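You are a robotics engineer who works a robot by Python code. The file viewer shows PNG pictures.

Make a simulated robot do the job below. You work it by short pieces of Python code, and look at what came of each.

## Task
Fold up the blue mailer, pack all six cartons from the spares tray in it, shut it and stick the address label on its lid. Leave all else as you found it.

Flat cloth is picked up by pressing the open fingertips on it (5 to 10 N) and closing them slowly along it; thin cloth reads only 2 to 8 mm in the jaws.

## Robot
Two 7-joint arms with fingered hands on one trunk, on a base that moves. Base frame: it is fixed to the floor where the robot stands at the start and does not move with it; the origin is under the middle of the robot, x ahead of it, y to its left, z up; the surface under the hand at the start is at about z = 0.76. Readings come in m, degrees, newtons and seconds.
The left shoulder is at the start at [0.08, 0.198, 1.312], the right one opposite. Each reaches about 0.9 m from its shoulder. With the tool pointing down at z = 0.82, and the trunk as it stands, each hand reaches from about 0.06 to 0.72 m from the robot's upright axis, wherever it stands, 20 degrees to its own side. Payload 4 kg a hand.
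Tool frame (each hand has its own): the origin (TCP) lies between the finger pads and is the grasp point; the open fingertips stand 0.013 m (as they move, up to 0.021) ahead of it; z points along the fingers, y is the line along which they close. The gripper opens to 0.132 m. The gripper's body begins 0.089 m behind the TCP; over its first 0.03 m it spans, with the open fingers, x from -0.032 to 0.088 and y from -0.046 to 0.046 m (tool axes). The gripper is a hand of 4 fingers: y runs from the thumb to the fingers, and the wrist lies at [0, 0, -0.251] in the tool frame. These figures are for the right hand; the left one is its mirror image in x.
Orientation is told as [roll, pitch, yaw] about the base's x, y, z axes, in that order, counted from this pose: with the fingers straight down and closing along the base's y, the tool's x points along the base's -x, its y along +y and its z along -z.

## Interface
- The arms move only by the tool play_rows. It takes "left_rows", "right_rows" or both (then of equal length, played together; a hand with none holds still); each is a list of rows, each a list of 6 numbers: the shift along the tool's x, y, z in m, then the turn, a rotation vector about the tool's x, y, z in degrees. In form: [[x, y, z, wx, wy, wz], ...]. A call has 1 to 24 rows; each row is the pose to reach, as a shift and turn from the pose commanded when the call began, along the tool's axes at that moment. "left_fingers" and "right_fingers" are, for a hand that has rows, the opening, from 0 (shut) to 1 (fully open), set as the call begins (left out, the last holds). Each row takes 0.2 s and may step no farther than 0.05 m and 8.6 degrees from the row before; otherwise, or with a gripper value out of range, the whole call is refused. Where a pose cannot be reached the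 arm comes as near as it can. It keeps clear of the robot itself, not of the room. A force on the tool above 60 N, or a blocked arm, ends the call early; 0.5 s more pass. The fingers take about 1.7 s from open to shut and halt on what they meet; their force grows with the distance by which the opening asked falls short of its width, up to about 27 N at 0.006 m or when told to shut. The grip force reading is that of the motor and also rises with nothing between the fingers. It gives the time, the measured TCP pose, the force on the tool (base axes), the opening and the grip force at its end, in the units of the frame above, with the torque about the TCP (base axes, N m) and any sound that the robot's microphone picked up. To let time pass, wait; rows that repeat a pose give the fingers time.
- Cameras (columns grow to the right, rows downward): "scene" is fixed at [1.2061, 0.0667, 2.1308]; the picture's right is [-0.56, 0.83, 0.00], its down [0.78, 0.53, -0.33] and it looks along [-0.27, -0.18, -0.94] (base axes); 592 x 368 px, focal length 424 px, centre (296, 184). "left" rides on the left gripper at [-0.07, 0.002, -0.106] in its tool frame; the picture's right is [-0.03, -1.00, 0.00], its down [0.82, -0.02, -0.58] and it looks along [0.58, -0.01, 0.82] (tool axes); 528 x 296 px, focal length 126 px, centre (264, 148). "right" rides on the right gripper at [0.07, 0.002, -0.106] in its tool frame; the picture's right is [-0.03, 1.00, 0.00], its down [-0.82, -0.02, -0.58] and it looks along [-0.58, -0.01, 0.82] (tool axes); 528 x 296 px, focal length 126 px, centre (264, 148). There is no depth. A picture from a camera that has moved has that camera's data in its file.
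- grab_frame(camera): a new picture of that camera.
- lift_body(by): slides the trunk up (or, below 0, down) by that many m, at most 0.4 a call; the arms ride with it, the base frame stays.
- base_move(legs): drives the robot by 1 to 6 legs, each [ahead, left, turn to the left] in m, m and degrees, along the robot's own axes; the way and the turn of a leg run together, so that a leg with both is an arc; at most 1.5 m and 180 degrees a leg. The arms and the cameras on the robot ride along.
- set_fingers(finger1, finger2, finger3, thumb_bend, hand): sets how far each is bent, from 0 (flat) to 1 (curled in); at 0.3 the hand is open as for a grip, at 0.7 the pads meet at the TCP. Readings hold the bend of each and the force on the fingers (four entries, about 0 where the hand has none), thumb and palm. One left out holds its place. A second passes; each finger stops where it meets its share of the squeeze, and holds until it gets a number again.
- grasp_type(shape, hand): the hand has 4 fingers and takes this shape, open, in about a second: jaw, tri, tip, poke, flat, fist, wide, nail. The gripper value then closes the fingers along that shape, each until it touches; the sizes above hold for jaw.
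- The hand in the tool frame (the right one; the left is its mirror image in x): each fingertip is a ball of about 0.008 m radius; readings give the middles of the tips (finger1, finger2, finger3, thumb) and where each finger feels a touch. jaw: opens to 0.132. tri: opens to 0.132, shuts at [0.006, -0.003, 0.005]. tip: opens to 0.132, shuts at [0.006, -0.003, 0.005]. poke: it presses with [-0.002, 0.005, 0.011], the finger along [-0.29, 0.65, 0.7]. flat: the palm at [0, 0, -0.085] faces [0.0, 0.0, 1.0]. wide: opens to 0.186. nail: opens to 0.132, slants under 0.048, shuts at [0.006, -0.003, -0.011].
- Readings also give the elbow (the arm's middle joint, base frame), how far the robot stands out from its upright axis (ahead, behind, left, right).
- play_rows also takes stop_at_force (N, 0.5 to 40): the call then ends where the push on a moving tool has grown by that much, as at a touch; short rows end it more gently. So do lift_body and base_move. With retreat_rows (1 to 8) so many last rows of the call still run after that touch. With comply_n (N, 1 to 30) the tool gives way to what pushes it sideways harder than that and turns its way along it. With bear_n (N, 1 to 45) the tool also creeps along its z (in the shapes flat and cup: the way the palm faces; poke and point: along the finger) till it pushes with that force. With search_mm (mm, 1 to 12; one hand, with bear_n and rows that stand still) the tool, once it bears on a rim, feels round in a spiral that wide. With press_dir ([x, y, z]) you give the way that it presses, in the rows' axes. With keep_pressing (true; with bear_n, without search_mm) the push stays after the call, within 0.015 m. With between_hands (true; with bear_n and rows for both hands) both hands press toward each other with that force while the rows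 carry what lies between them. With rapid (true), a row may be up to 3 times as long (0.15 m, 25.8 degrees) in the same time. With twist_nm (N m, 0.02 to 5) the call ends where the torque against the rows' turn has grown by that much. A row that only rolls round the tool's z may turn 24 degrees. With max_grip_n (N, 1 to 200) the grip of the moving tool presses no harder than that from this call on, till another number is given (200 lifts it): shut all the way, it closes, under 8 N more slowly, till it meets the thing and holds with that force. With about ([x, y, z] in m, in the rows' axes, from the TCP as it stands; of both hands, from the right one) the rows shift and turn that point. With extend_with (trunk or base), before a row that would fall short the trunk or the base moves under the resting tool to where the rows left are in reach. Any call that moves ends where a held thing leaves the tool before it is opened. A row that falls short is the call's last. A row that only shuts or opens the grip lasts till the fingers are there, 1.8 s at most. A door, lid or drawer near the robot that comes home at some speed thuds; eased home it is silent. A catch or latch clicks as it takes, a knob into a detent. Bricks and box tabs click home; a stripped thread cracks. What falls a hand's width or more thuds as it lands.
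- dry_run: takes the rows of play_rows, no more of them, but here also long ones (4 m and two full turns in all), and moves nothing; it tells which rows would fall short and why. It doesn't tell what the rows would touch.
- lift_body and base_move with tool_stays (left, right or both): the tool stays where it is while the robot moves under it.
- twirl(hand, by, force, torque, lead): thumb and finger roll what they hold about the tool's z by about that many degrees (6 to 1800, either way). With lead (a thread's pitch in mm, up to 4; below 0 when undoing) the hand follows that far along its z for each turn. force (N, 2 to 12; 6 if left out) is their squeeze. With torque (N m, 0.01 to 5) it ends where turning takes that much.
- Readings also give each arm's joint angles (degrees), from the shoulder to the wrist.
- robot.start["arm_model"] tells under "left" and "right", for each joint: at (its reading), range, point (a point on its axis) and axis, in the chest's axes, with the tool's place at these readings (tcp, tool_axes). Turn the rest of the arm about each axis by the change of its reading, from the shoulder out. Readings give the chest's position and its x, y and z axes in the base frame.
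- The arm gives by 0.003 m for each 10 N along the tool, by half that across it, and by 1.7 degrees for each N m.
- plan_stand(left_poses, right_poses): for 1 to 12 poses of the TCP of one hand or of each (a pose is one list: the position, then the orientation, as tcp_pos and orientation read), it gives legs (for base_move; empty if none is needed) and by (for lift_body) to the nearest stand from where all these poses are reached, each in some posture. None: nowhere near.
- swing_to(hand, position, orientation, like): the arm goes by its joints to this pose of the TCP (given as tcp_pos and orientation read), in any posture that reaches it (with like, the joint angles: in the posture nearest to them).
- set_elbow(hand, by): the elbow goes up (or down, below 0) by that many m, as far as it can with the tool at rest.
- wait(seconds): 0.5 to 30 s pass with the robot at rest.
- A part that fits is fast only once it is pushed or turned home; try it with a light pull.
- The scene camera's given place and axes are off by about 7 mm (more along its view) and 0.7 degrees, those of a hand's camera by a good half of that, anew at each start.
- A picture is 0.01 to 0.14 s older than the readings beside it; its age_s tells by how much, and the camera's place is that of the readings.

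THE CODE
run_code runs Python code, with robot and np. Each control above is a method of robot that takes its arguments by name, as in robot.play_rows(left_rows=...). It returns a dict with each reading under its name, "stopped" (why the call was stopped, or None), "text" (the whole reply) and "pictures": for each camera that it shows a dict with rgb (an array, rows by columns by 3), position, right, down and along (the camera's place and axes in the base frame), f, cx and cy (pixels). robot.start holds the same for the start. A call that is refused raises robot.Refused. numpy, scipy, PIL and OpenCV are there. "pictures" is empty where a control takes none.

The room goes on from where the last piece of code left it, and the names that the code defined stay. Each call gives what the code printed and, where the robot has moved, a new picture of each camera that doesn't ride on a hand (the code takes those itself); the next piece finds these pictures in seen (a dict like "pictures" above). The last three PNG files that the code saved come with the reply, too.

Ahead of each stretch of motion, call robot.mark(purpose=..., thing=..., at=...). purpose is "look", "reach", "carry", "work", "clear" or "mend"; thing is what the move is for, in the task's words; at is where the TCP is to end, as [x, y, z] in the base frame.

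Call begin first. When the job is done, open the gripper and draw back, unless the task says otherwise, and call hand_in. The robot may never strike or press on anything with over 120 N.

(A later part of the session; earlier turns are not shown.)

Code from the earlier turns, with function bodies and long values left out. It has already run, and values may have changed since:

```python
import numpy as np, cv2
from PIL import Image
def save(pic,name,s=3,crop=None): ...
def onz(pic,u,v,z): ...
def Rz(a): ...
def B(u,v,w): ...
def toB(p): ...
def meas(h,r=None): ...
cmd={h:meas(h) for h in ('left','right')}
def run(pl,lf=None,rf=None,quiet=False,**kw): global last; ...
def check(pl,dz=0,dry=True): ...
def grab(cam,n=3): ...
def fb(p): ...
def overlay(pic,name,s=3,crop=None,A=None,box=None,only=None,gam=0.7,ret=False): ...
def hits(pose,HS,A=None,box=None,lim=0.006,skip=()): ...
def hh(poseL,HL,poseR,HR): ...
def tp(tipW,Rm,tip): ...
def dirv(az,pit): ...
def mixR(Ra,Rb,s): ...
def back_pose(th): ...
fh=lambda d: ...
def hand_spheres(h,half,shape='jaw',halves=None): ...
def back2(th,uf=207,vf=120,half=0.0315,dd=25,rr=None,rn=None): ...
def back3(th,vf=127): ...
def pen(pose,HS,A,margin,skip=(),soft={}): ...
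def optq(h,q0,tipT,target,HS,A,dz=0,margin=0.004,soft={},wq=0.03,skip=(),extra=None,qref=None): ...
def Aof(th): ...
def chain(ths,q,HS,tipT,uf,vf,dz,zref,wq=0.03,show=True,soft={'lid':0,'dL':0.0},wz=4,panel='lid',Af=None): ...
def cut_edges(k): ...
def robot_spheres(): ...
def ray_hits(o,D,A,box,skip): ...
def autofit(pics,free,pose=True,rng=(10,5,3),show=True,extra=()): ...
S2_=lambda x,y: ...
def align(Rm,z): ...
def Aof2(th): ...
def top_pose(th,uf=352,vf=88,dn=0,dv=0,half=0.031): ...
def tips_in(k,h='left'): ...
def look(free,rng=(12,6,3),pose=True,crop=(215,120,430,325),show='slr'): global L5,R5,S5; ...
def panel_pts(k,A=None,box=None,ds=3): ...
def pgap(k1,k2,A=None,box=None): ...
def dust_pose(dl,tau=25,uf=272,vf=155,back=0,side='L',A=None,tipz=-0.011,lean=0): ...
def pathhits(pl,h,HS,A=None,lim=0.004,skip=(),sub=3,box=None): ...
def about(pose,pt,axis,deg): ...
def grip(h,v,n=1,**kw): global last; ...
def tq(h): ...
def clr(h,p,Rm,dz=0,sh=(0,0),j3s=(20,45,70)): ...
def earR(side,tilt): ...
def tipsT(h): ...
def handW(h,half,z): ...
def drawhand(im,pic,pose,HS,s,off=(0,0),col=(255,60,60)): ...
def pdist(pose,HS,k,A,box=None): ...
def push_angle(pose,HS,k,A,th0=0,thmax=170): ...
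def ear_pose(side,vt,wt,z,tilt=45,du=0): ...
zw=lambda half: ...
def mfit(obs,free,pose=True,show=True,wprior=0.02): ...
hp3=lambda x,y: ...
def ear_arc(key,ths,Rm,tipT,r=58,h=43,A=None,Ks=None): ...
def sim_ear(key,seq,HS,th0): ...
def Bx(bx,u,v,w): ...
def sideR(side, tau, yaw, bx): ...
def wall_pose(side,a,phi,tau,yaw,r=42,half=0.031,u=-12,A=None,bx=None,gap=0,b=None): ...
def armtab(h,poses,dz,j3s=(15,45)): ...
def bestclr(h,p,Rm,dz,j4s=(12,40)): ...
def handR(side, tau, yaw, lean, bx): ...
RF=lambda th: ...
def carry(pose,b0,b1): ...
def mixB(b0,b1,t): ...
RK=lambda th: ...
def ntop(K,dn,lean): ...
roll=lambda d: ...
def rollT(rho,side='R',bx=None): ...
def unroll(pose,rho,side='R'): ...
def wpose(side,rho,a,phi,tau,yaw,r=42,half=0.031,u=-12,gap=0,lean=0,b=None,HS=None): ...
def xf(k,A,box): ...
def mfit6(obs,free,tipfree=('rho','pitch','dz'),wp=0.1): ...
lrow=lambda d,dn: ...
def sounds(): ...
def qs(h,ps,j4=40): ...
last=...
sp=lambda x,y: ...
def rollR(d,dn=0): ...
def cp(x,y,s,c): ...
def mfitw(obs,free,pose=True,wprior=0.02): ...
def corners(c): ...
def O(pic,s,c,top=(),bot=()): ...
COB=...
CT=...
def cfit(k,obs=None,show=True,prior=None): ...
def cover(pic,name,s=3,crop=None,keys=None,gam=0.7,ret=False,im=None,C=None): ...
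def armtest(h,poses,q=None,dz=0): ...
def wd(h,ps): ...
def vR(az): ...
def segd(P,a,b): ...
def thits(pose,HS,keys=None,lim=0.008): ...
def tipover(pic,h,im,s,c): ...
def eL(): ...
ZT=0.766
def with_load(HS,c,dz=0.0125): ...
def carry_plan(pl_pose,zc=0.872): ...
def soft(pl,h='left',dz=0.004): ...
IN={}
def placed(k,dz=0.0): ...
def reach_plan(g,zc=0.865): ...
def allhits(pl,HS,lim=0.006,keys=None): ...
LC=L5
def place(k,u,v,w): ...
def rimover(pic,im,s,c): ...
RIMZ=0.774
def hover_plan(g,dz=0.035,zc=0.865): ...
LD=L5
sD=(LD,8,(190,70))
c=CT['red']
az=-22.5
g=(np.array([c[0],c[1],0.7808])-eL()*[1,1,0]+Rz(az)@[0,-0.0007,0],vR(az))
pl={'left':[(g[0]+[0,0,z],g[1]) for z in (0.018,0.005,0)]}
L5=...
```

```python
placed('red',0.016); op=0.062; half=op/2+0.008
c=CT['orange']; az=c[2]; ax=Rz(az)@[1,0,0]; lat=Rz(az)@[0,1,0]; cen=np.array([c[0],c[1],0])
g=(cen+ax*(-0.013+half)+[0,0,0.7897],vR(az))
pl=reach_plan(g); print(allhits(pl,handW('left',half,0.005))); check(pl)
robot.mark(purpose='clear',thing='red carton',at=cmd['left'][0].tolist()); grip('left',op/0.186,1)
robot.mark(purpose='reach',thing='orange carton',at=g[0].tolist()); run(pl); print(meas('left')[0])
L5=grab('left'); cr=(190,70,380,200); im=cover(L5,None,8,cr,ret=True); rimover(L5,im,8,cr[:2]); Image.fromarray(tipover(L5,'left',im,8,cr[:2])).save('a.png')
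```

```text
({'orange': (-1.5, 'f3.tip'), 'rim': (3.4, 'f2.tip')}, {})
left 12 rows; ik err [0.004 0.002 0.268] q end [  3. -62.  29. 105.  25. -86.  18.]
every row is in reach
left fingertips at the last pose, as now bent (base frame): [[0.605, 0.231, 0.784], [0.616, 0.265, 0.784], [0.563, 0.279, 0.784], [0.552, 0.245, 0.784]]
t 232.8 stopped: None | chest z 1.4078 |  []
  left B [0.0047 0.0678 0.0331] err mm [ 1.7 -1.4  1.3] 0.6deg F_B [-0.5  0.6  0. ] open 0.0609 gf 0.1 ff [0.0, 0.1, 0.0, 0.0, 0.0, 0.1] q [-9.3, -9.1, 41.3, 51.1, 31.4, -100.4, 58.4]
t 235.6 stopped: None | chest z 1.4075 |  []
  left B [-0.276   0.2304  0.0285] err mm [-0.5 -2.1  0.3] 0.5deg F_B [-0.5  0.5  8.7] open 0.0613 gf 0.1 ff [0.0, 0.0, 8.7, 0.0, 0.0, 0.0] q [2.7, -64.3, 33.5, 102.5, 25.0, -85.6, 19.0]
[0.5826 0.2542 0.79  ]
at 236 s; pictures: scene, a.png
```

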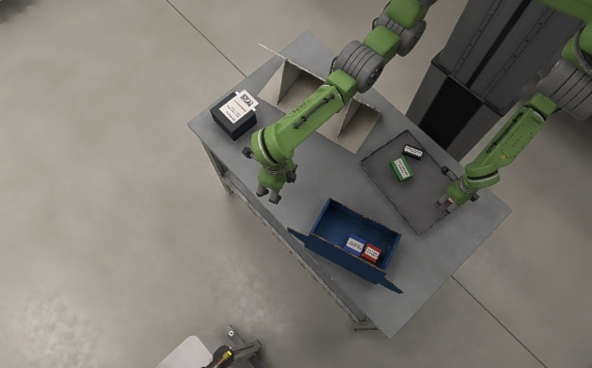

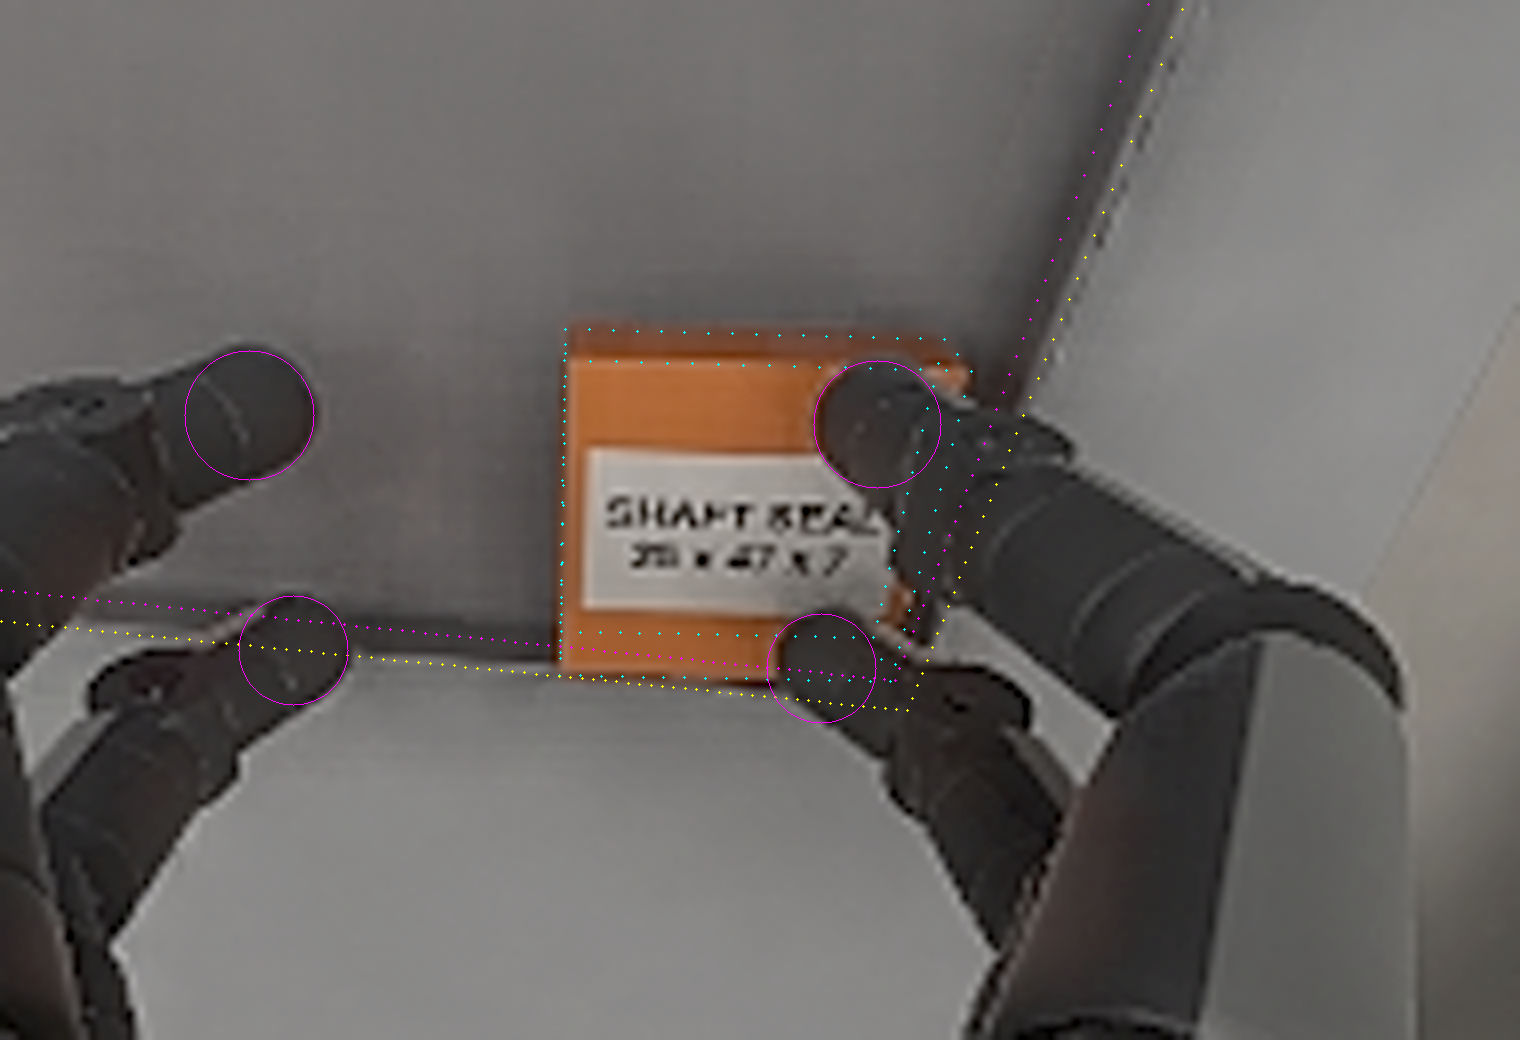

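```python
p0,R0=cmd['left']; dv=ax*0.023-lat*0.011
robot.mark(purpose='work',thing='orange carton',at=(p0+dv).tolist())
pl={'left':[(p0+dv*t+[0,0,0.001],R0) for t in (0,0.08,0.3,0.6,0.88,1)]}
run(pl,bear_n=3); print(meas('left')[0])
L5=grab('left'); cr=(190,70,380,200); im=cover(L5,None,8,cr,ret=True); rimover(L5,im,8,cr[:2]); Image.fromarray(tipover(L5,'left',im,8,cr[:2])).save('a.png')
```

```text
t 237.3 stopped: None | chest z 1.4072 |  []
  left B [-0.2577  0.2119  0.0307] err mm [0. 0. 0.] 0.0deg F_B [-0.6 -0.1  2.8] open 0.061 gf 0.1 ff [0.0, 0.1, 2.6, 0.0, 0.1, 0.0] q [-5.5, -61.9, 35.8, 100.4, 26.3, -88.7, 28.2]
[0.6028 0.2379 0.7922]
at 237 s; pictures: scene, a.png
```

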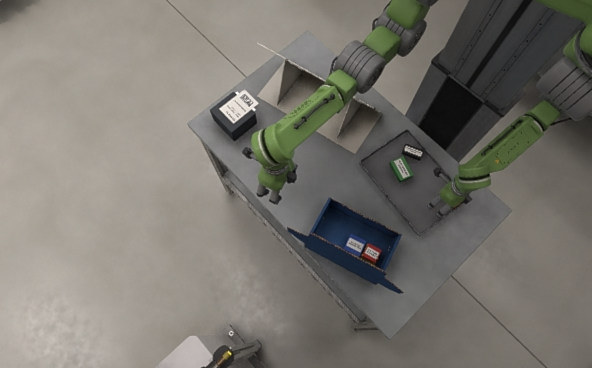

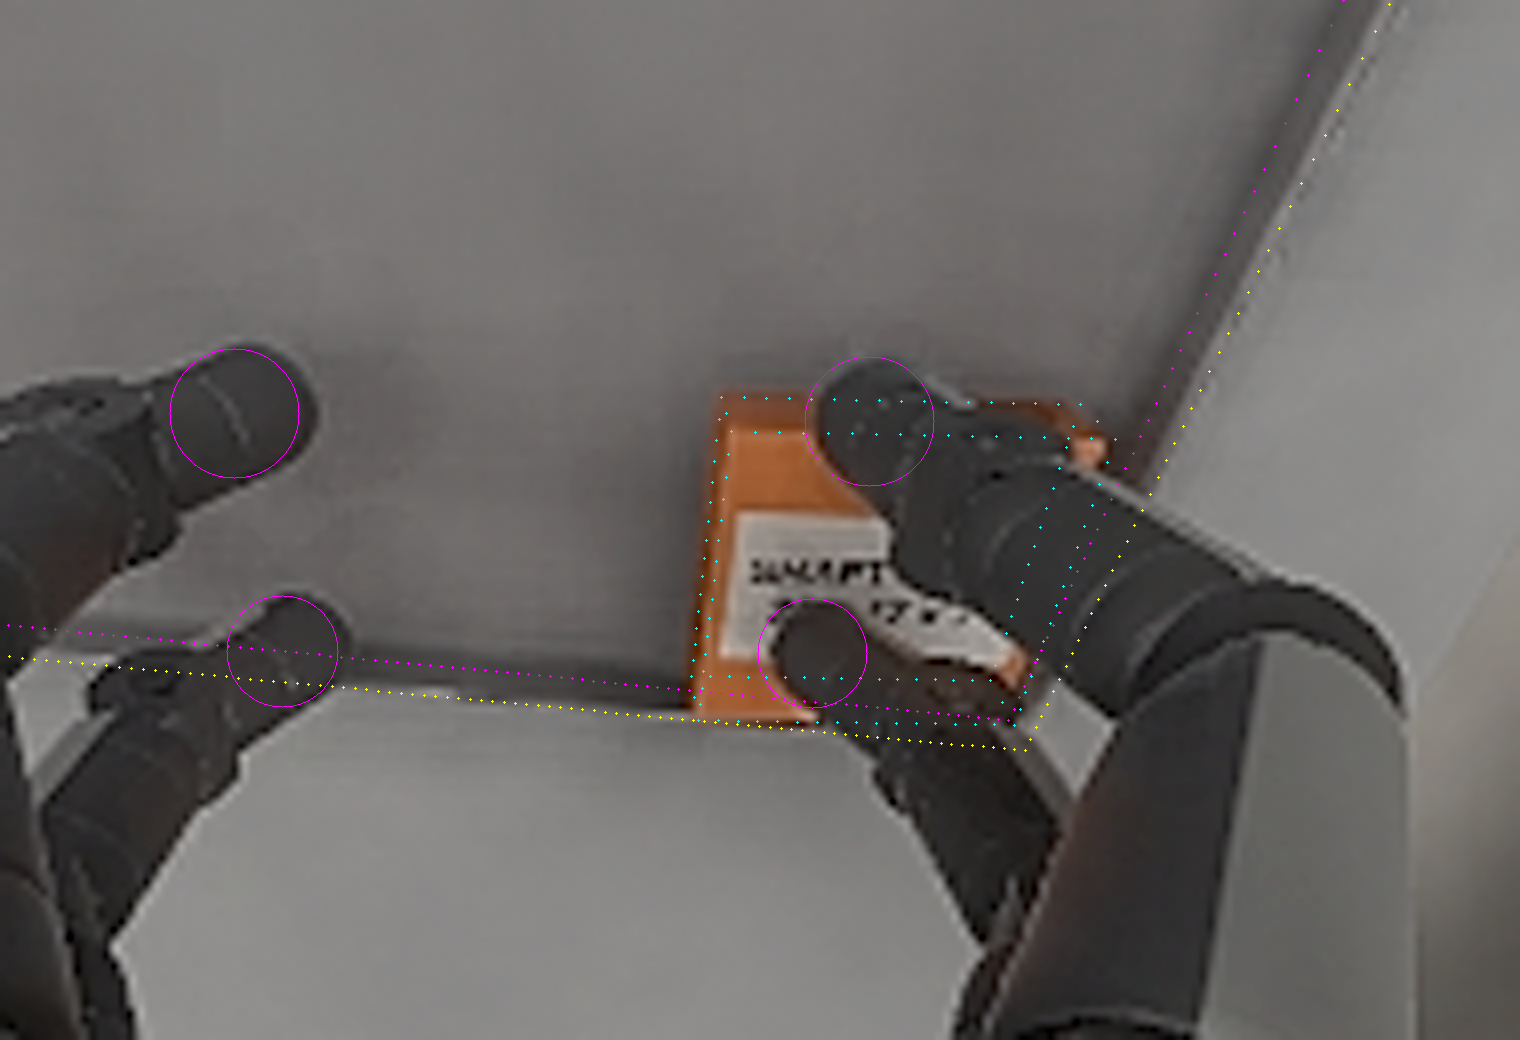

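```python
CT['orange'][5]=0.013
c=CT['orange']; cen=np.array([c[0],c[1],0]); az=-20; ax=Rz(az)@[1,0,0]; lat=Rz(az)@[0,1,0]; Ro=vR(az); HS=handW('left',0.0385,0.005)
s0=cen+ax*0.002-lat*0.003
wp=[(cmd['left'][0]+[0,0,0.004]-ax*0.006,cmd['left'][1]),(s0+ax*0.015+[0,0,0.7965],Ro),(s0+ax*0.001+[0,0,0.795],Ro),(s0+[0,0,0.7885],Ro)]
for p in wp: print(thits(p,HS))
push=[(s0+ax*a-lat*l+[0,0,z],Ro) for a,l,z in ((0.005,0,0.788),(0.011,0.0005,0.7865),(0.017,0.001,0.7835),(0.022,0.0015,0.7808),(0.023,0.0015,0.7802))]
for p in push: print(thits(p,HS,keys=[]))
```

```text
{'orange': (np.float64(3.8), 'f3.tip')}
{'orange': (np.float64(4.0), 'f3.tip')}
{'rim': (np.float64(7.5), 'f3.tip'), 'orange': (np.float64(5.1), 'f3.tip')}
{'rim': (np.float64(1.0), 'f4.tip'), 'orange': (np.float64(1.6), 'f3.tip')}
{'rim': (np.float64(0.7), 'f3.tip')}
{'rim': (np.float64(2.2), 'f3.tip')}
{'rim': (np.float64(5.9), 'f3.tip')}
{'rim': (np.float64(6.8), 'f2.tip')}
{'rim': (np.float64(6.8), 'f2.tip')}
at 237 s; pictures: none, as the robot has not moved
```

```python
cmd['left']=(cmd['left'][0]-[0,0,0.0008],cmd['left'][1])
robot.mark(purpose='mend',thing='orange carton',at=push[-1][0].tolist())
run({'left':wp}); print(meas('left')[0],wp[-1][0])
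L5=grab('left'); cr=(190,70,380,200); im=cover(L5,None,8,cr,ret=True); rimover(L5,im,8,cr[:2]); Image.fromarray(tipover(L5,'left',im,8,cr[:2])).save('a.png')
if abs(last['left_wrist_force'][2])<3 and np.linalg.norm(eL())<0.0025:
    run({'left':push}); print(meas('left')[0])
    L5=grab('left'); im=cover(L5,None,8,cr,ret=True); rimover(L5,im,8,cr[:2]); Image.fromarray(tipover(L5,'left',im,8,cr[:2])).save('b.png')
```

```text
t 238.5 stopped: None | chest z 1.4079 |  []
  left B [-0.2982  0.2377  0.0272] err mm [ 1.  -0.8  0.2] 0.3deg F_B [-0.3  0.3  0.4] open 0.0613 gf 0.1 ff [0.1, 0.0, 0.1, 0.0, 0.1, 0.1] q [2.6, -67.0, 30.8, 104.8, 23.2, -81.3, 12.1]
[0.5597 0.2589 0.7887] [0.5586 0.2596 0.7885]
t 239.7 stopped: None | chest z 1.4079 |  []
  left B [-0.279   0.2265  0.0187] err mm [ 0.2 -0.3  0. ] 0.3deg F_B [ 0.3 -0.2  0.2] open 0.0613 gf 0.2 ff [0.0, 0.1, 0.0, 0.0, 0.1, 0.0] q [-2.3, -63.3, 32.1, 101.3, 24.0, -83.3, 17.7]
[0.58   0.25   0.7802]
at 240 s; pictures: scene, a.png, b.png
```

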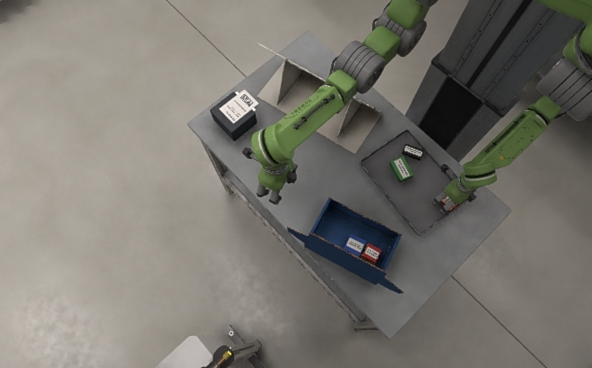

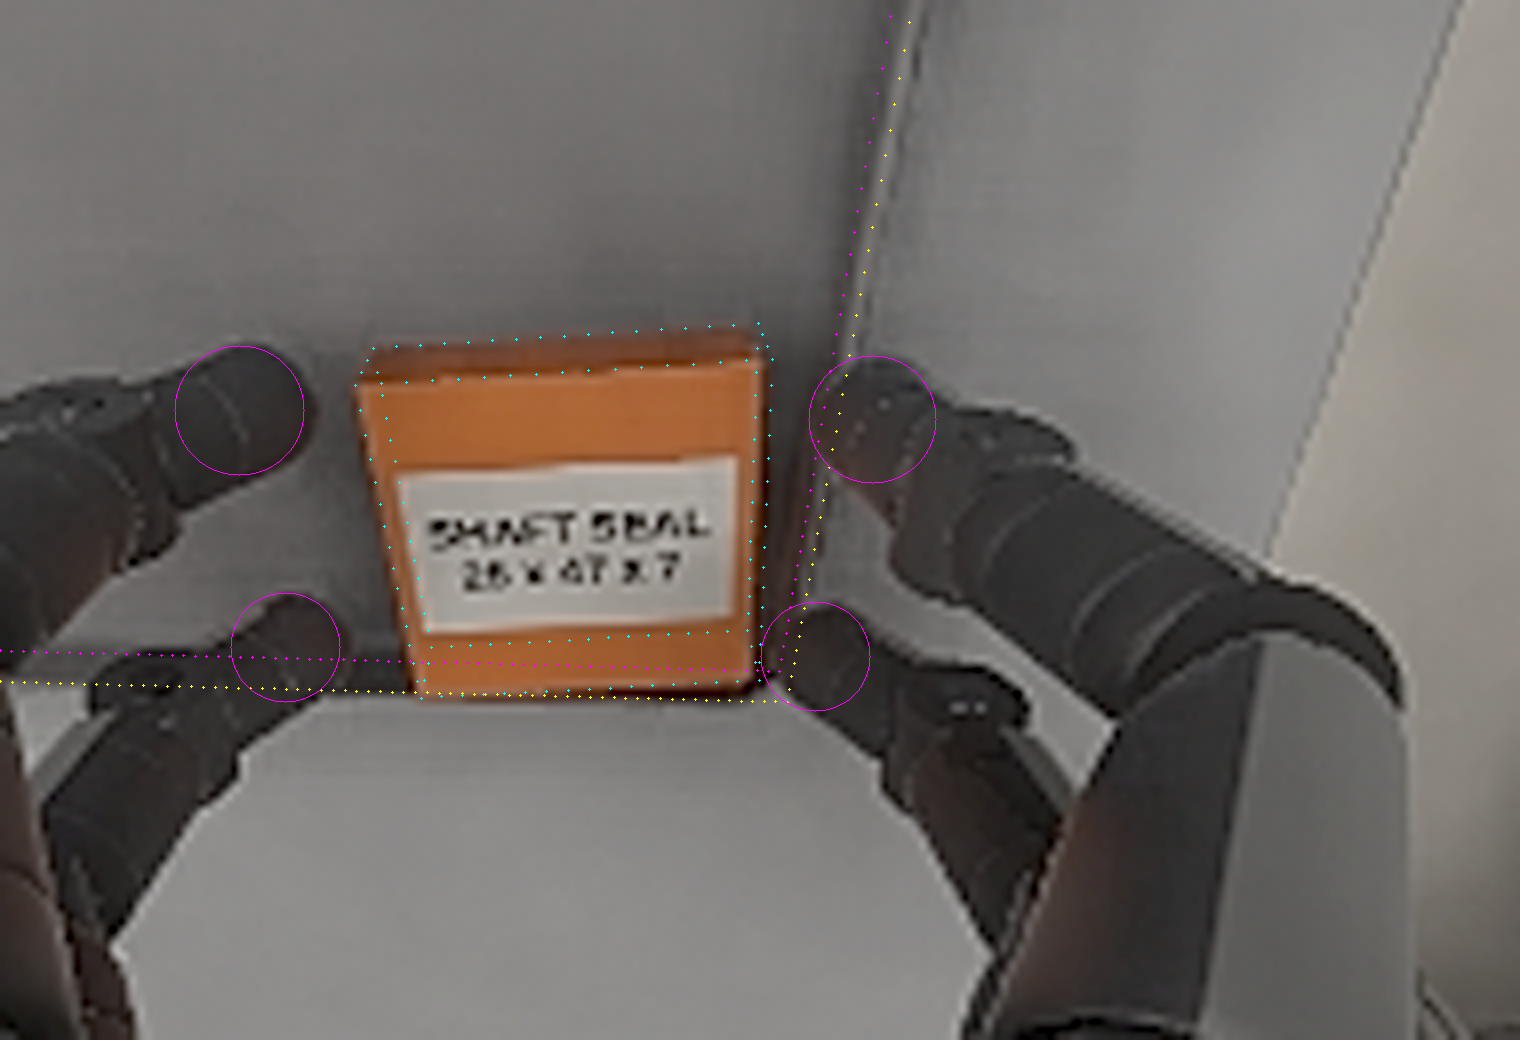

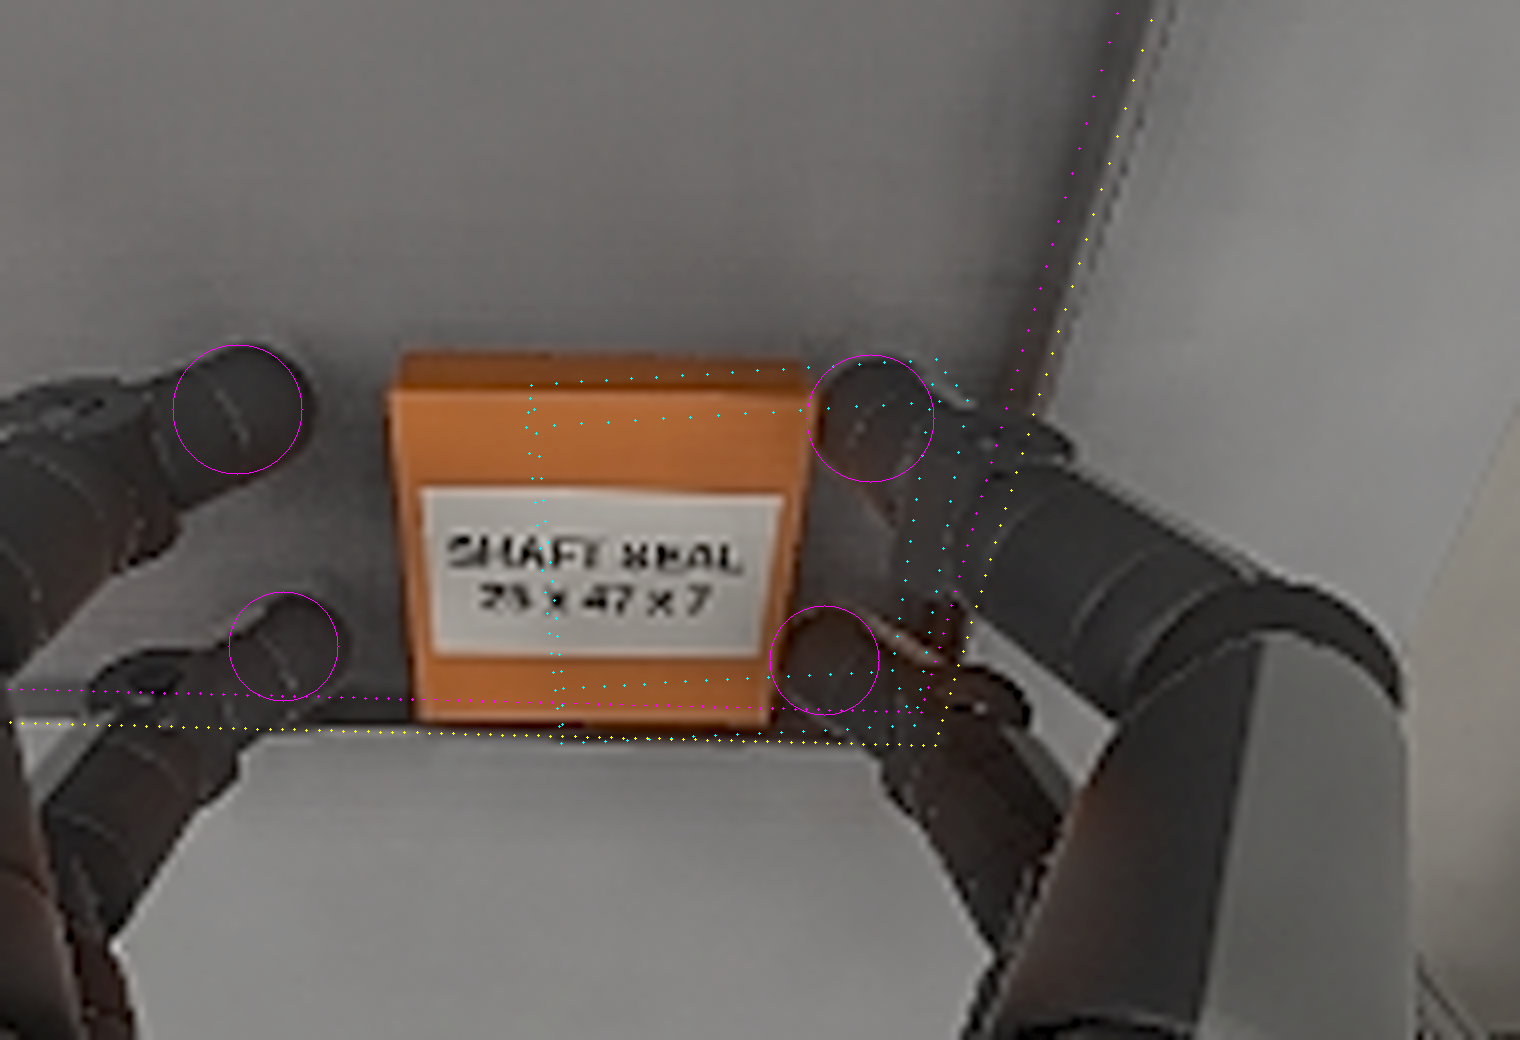

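```python
robot.mark(purpose='reach',thing='orange carton',at=cmd['left'][0].tolist())
grip('left',0,1,max_grip_n=10)
ok=lambda lo,hi: lo<last['left_opening']<hi and min(np.array(last['left_finger forces'])[[0,1,2,4]])>3
CT['orange'][3:5]=[0.051,0.052]
if ok(0.045,0.053):
    place('orange',0.003,0.0105,0.0368); L5=grab('left'); overlay(L5,'l.png')
else:
    L5=grab('left'); save(L5,'a.png',6,(190,70,340,200))
```

```text
t 240.6 stopped: None | chest z 1.4088 |  []
  left B [-0.2791  0.2266  0.0189] err mm [ 0.1 -0.3  0.2] 0.2deg F_B [0.1 0.1 0.8] open 0.0492 gf 9.7 ff [1.8, 1.6, 1.8, 0.0, 1.2, 0.0] q [-2.2, -63.3, 32.1, 101.4, 24.0, -83.3, 17.7]
at 241 s; pictures: scene, a.png
```

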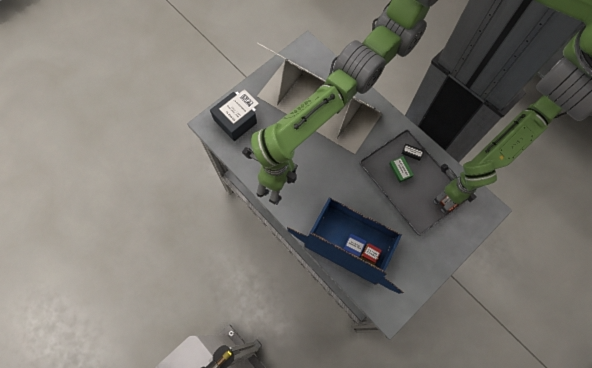

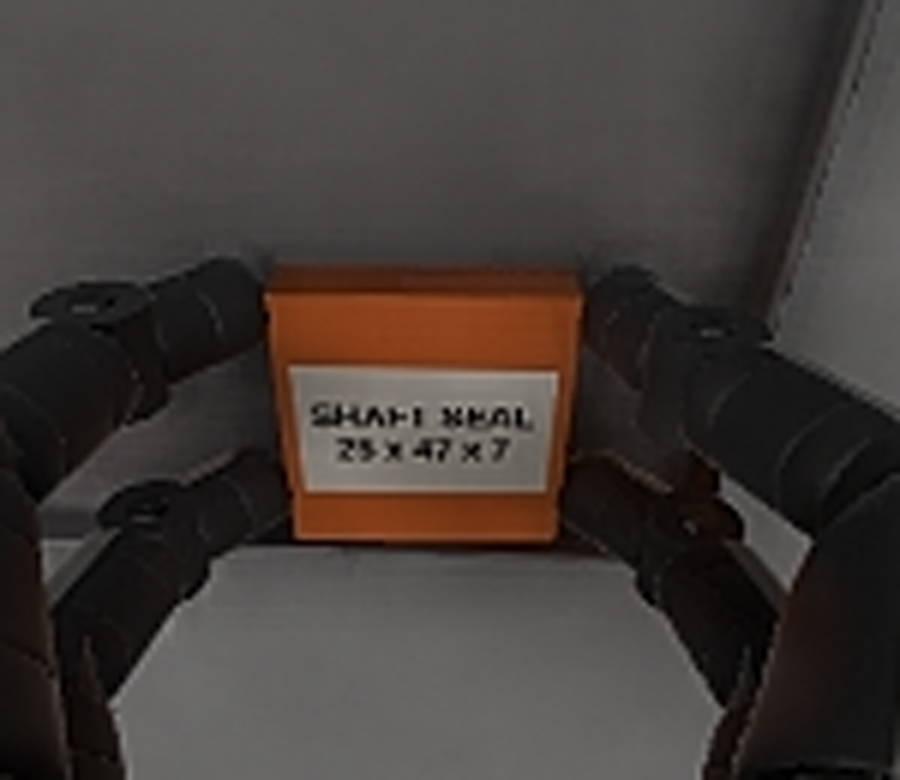

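```python
place('orange',0.003,0.0105,0.0368); L5=grab('left'); overlay(L5,'l.png')
print(last['left_opening'],last['left_finger forces'])
```

```text
{}
t 243.9 stopped: None | chest z 1.4068 |  []
  left B [0.0033 0.0093 0.0387] err mm [ 0.3 -1.2  1.9] 0.2deg F_B [-0.1 -0.1 -0.9] open 0.0472 gf 10.4 ff [8.1, 8.2, 8.1, 0.0, 8.1, 0.0] q [-16.7, -2.1, 37.7, 47.6, 30.8, -99.8, 65.6]
[0.8851 0.0661 0.8002]
0.0472 [8.1, 8.2, 8.1, 0.0, 8.1, 0.0]
at 244 s; pictures: scene, l.png
```

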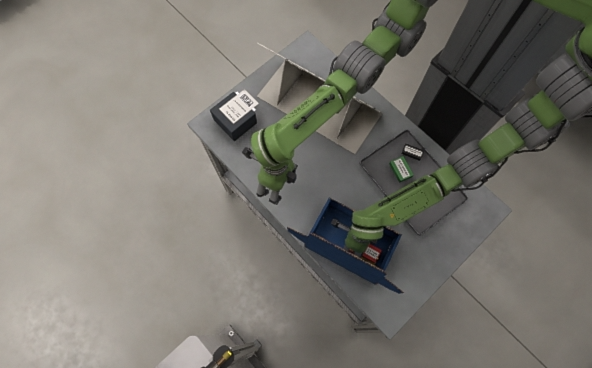

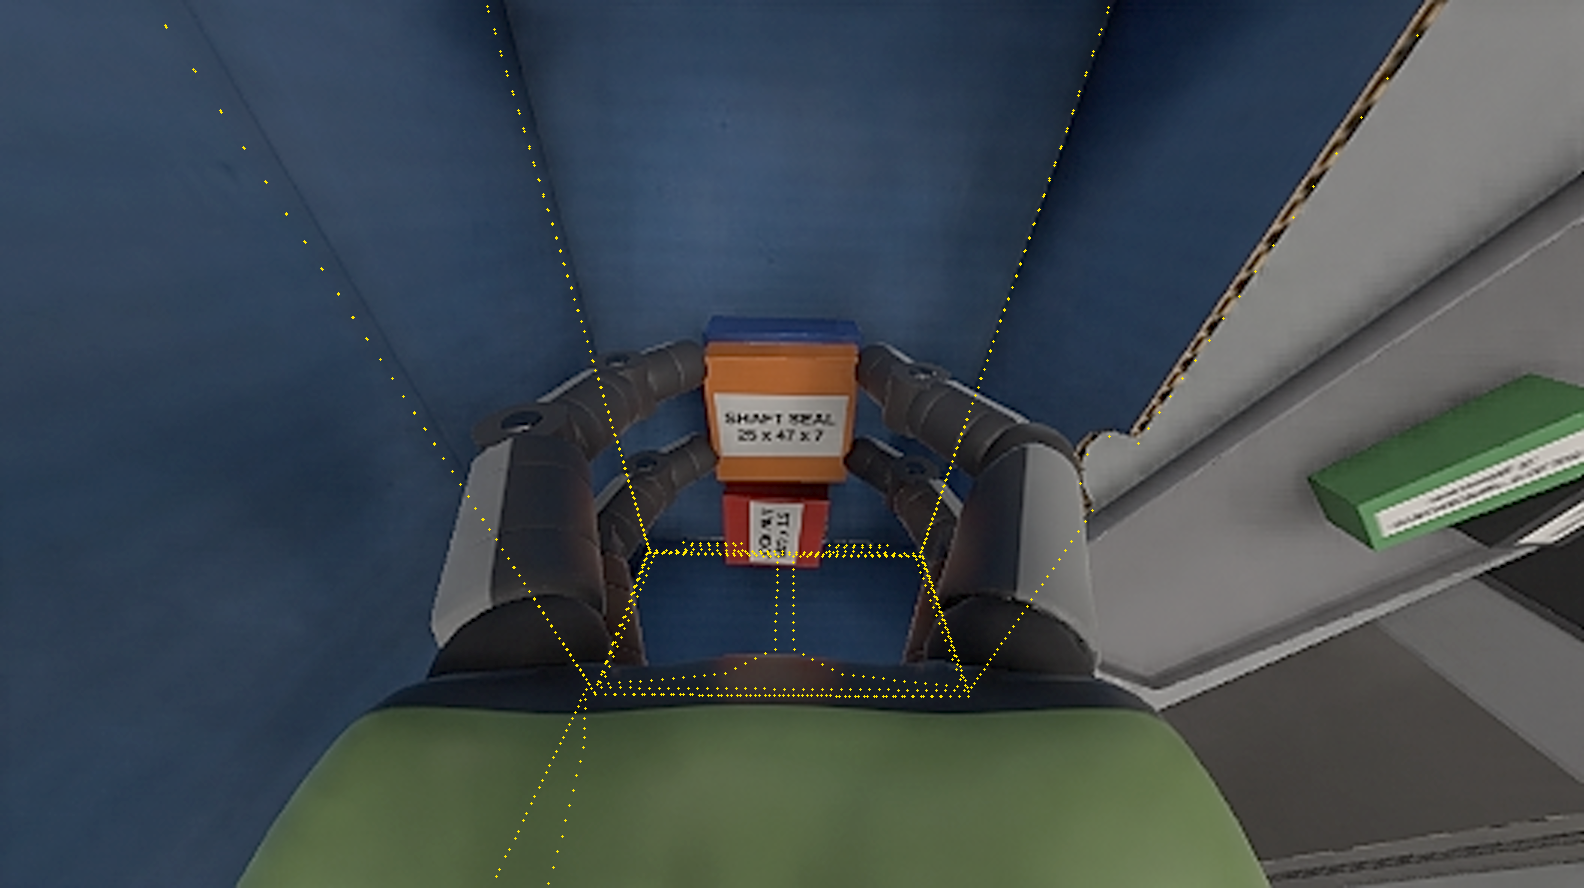

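```python
op=0.062
robot.mark(purpose='clear',thing='orange carton',at=cmd['left'][0].tolist())
e=(cmd['left'][0]-[0,0,0.0018],cmd['left'][1]); run({'left':[e]*4},lf=op/0.186); placed('orange',0.019)
c=CT['green']; g=(np.array([c[0],c[1],0.7808]),vR(c[2]-90))
pl=reach_plan(g); h=allhits(pl,handW('left',op/2+0.008,0.005)); print(h); check(pl)
if last['left_opening']>0.056 and not h[1] and all(v[0]>2 for v in h[0].values()):
    robot.mark(purpose='reach',thing='green carton',at=g[0].tolist()); run(pl); print(meas('left')[0])
    if not last['stopped'] and abs(last['left_wrist_force'][2])<6: grip('left',0,1,max_grip_n=10)
L5=grab('left'); im=cover(L5,None,3,ret=True); Image.fromarray(rimover(L5,im,3,(0,0))).save('l.png')
```

```text
t 245.2 stopped: None | chest z 1.4068 |  []
  left B [0.0033 0.0081 0.0377] err mm [ 0.3 -2.4  2.7] 0.2deg F_B [-0.2  0.  -0.1] open 0.0613 gf 0.1 ff [0.0, 0.1, 0.0, 0.0, 0.0, 0.0] q [-16.8, -2.0, 37.4, 47.6, 30.6, -99.4, 65.4]
({'green': (5.1, 'f1.tip')}, {})
left 12 rows; ik err [0.003 0.001 0.102] q end [-62. -46.  45.  80.  29. -96.  70.]
every row is in reach
left fingertips at the last pose, as now bent (base frame): [[0.595, 0.03, 0.777], [0.615, 0.06, 0.777], [0.55, 0.102, 0.776], [0.531, 0.07, 0.776]]
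t 248.1 stopped: None | chest z 1.4073 |  []
  left B [-0.3077  0.0431  0.0191] err mm [-1.2 -1.7 -0.2] 0.3deg F_B [-0.  -1.3 -0.3] open 0.0616 gf 0.0 ff [0.0, 0.0, 0.0, 0.0, 0.0, 0.0] q [-62.5, -47.4, 48.7, 77.5, 27.9, -94.0, 69.9]
[0.5722 0.0645 0.7806]
t 249.4 stopped: None | chest z 1.4072 |  []
  left B [-0.3077  0.0431  0.0188] err mm [-1.2 -1.7 -0.5] 0.3deg F_B [ 0.4 -0.4  0. ] open 0.0458 gf 10.4 ff [8.4, 8.2, 8.0, 0.1, 8.8, 0.1] q [-62.5, -47.4, 48.6, 77.5, 27.9, -94.0, 69.8]
at 249 s; pictures: scene, l.png
```

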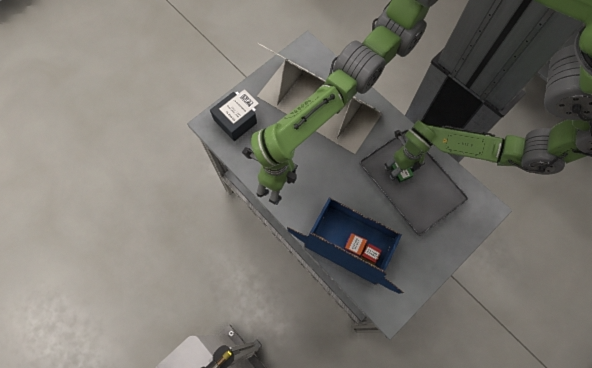

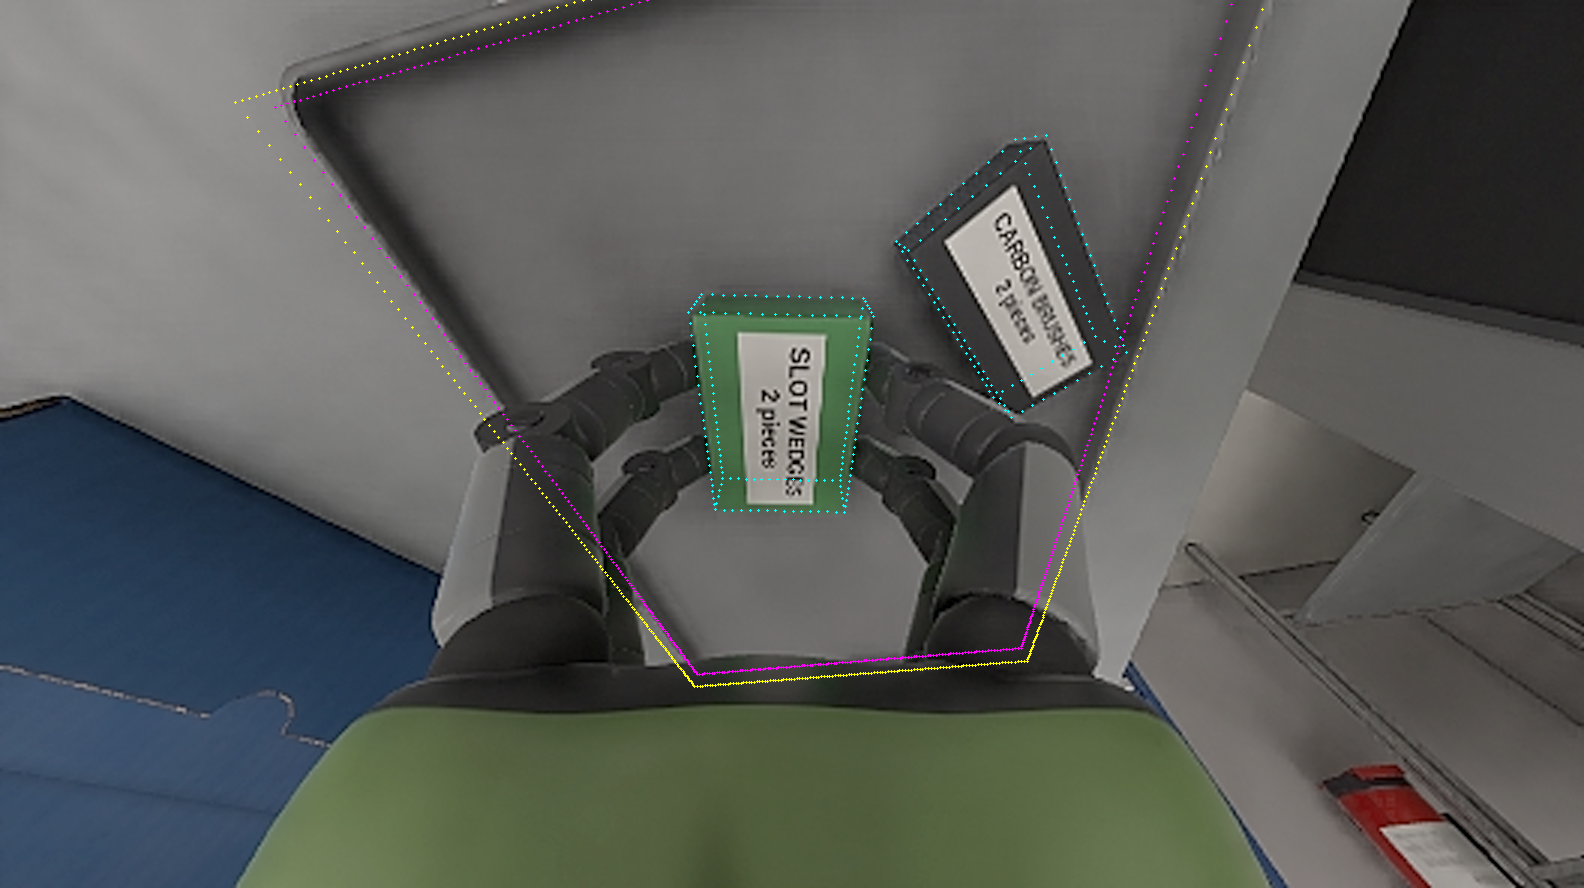

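```python
LE=L5
place('green',0.003,-0.0552,0.0158); L5=grab('left'); overlay(L5,'l.png')
cr=(285,30,400,150); im=cover(LE,None,8,cr,ret=True,keys=['black']); Image.fromarray(rimover(LE,im,8,cr[:2])).save('a.png')
c=CT['black']; cen=np.array([c[0],c[1],0])
for az,sl,sa,op in ((9.8,-0.009,0.001,0.045),(5,-0.009,0.001,0.046),(2,-0.008,0.001,0.047)):
    g=(cen+Rz(az)@[sa,sl,0]+[0,0,0.7806],vR(az)); print(az,thits(g,handW('left',op/2+0.008,0.005),keys=['black'],lim=0.02))
```

```text
{}
t 252.6 stopped: None | chest z 1.4069 |  []
  left B [ 0.0048 -0.0574  0.0174] err mm [ 1.8 -2.2  1.6] 0.2deg F_B [-0.3  1.   0.2] open 0.0455 gf 9.7 ff [8.6, 8.4, 8.3, 0.1, 9.1, 0.1] q [-23.4, 11.9, 31.3, 31.9, 26.4, -89.1, 67.7]
[ 0.8941 -0.      0.7789]
9.8 {'rim': (np.float64(1.3), 'f3.tip'), 'black': (np.float64(3.4), 'f3.tip')}
5 {'rim': (np.float64(0.6), 'f3.tip'), 'black': (np.float64(3.1), 'f3.tip')}
2 {'rim': (np.float64(-0.4), 'f3.tip'), 'black': (np.float64(2.6), 'f1.tip')}
at 253 s; pictures: scene, l.png, a.png
```

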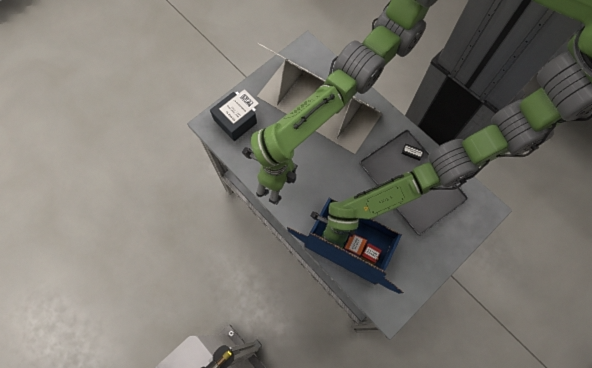

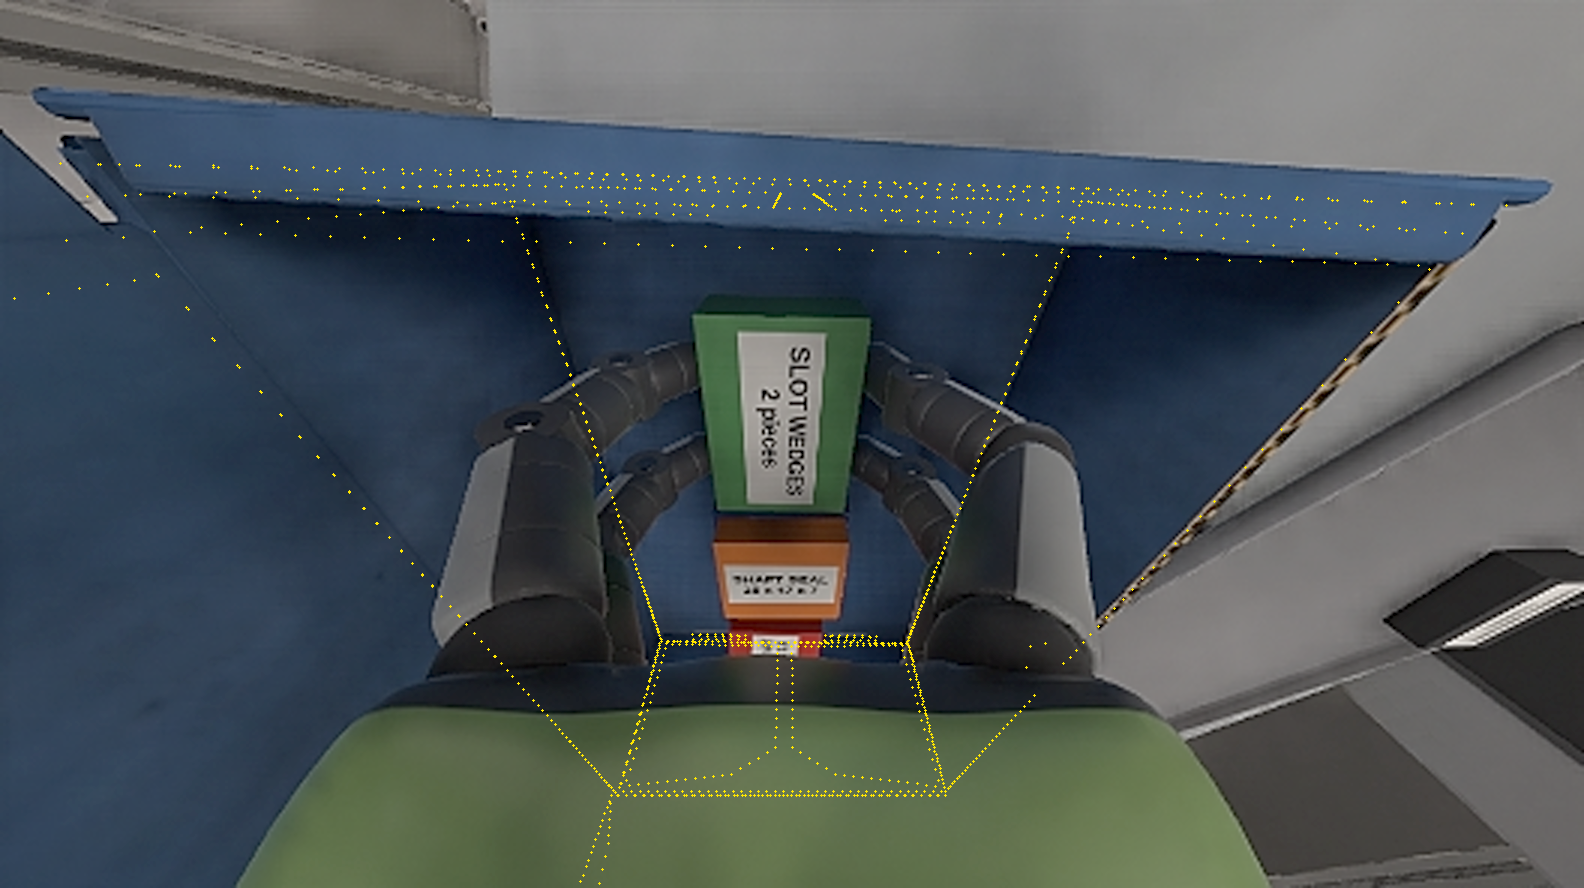

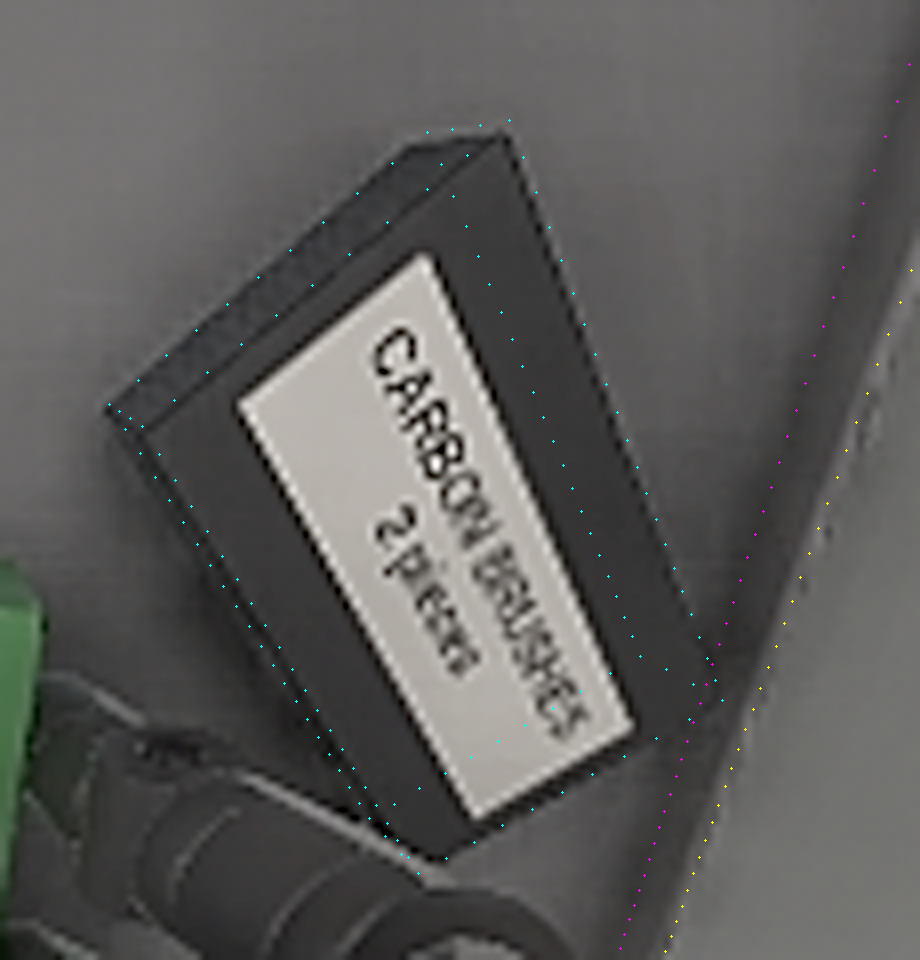

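```python
op=0.045; cen=np.array([c[0],c[1],0])
g=(cen+Rz(9.8)@[0.0012,-0.0105,0]+[0,0,0.7806],vR(9.8))
robot.mark(purpose='clear',thing='green carton',at=cmd['left'][0].tolist()); grip('left',0.056/0.186,1); placed('green')
pl=hover_plan(g,0.03); h=allhits(pl,handW('left',0.036,0.005)); print(h); check(pl)
a,b={'left':pl['left'][:3]},{'left':pl['left'][3:]}
if not h[1]:
    robot.mark(purpose='reach',thing='black carton',at=g[0].tolist()); run(a,quiet=True); run(b,lf=op/0.186); print(meas('left')[0])
L5=grab('left'); cr=(190,70,380,200); im=cover(L5,None,8,cr,ret=True); rimover(L5,im,8,cr[:2]); Image.fromarray(tipover(L5,'left',im,8,cr[:2])).save('a.png')
```

```text
t 253.7 stopped: None | chest z 1.4069 |  []
  left B [ 0.0045 -0.0575  0.0171] err mm [ 1.5 -2.3  1.3] 0.2deg F_B [-1.  -0.2  0.4] open 0.0558 gf 0.1 ff [0.0, 0.1, 0.0, 0.1, 0.0, 0.0] q [-23.4, 11.8, 31.3, 32.0, 26.3, -89.0, 67.6]
({}, {})
left 13 rows; ik err [0.003 0.001 0.084] q end [-84. -57.  63.  73.  29. -95. 134.]
every row is in reach
left fingertips at the last pose, as now bent (base frame): [[0.534, 0.046, 0.806], [0.527, 0.081, 0.806], [0.458, 0.069, 0.806], [0.464, 0.033, 0.806]]
t 257.2 stopped: None | chest z 1.4075 |  []
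  left B [-0.384   0.0421  0.0503] err mm [-0.4 -3.3  1.2] 0.3deg F_B [ 1.1  0.1 -0.3] open 0.0448 gf 0.0 ff [0.0, 0.1, 0.0, 0.0, 0.0, 0.1] q [-83.6, -58.9, 68.2, 68.9, 27.7, -93.7, 133.1]
[0.4965 0.0549 0.8118]
at 257 s; pictures: scene, a.png
```

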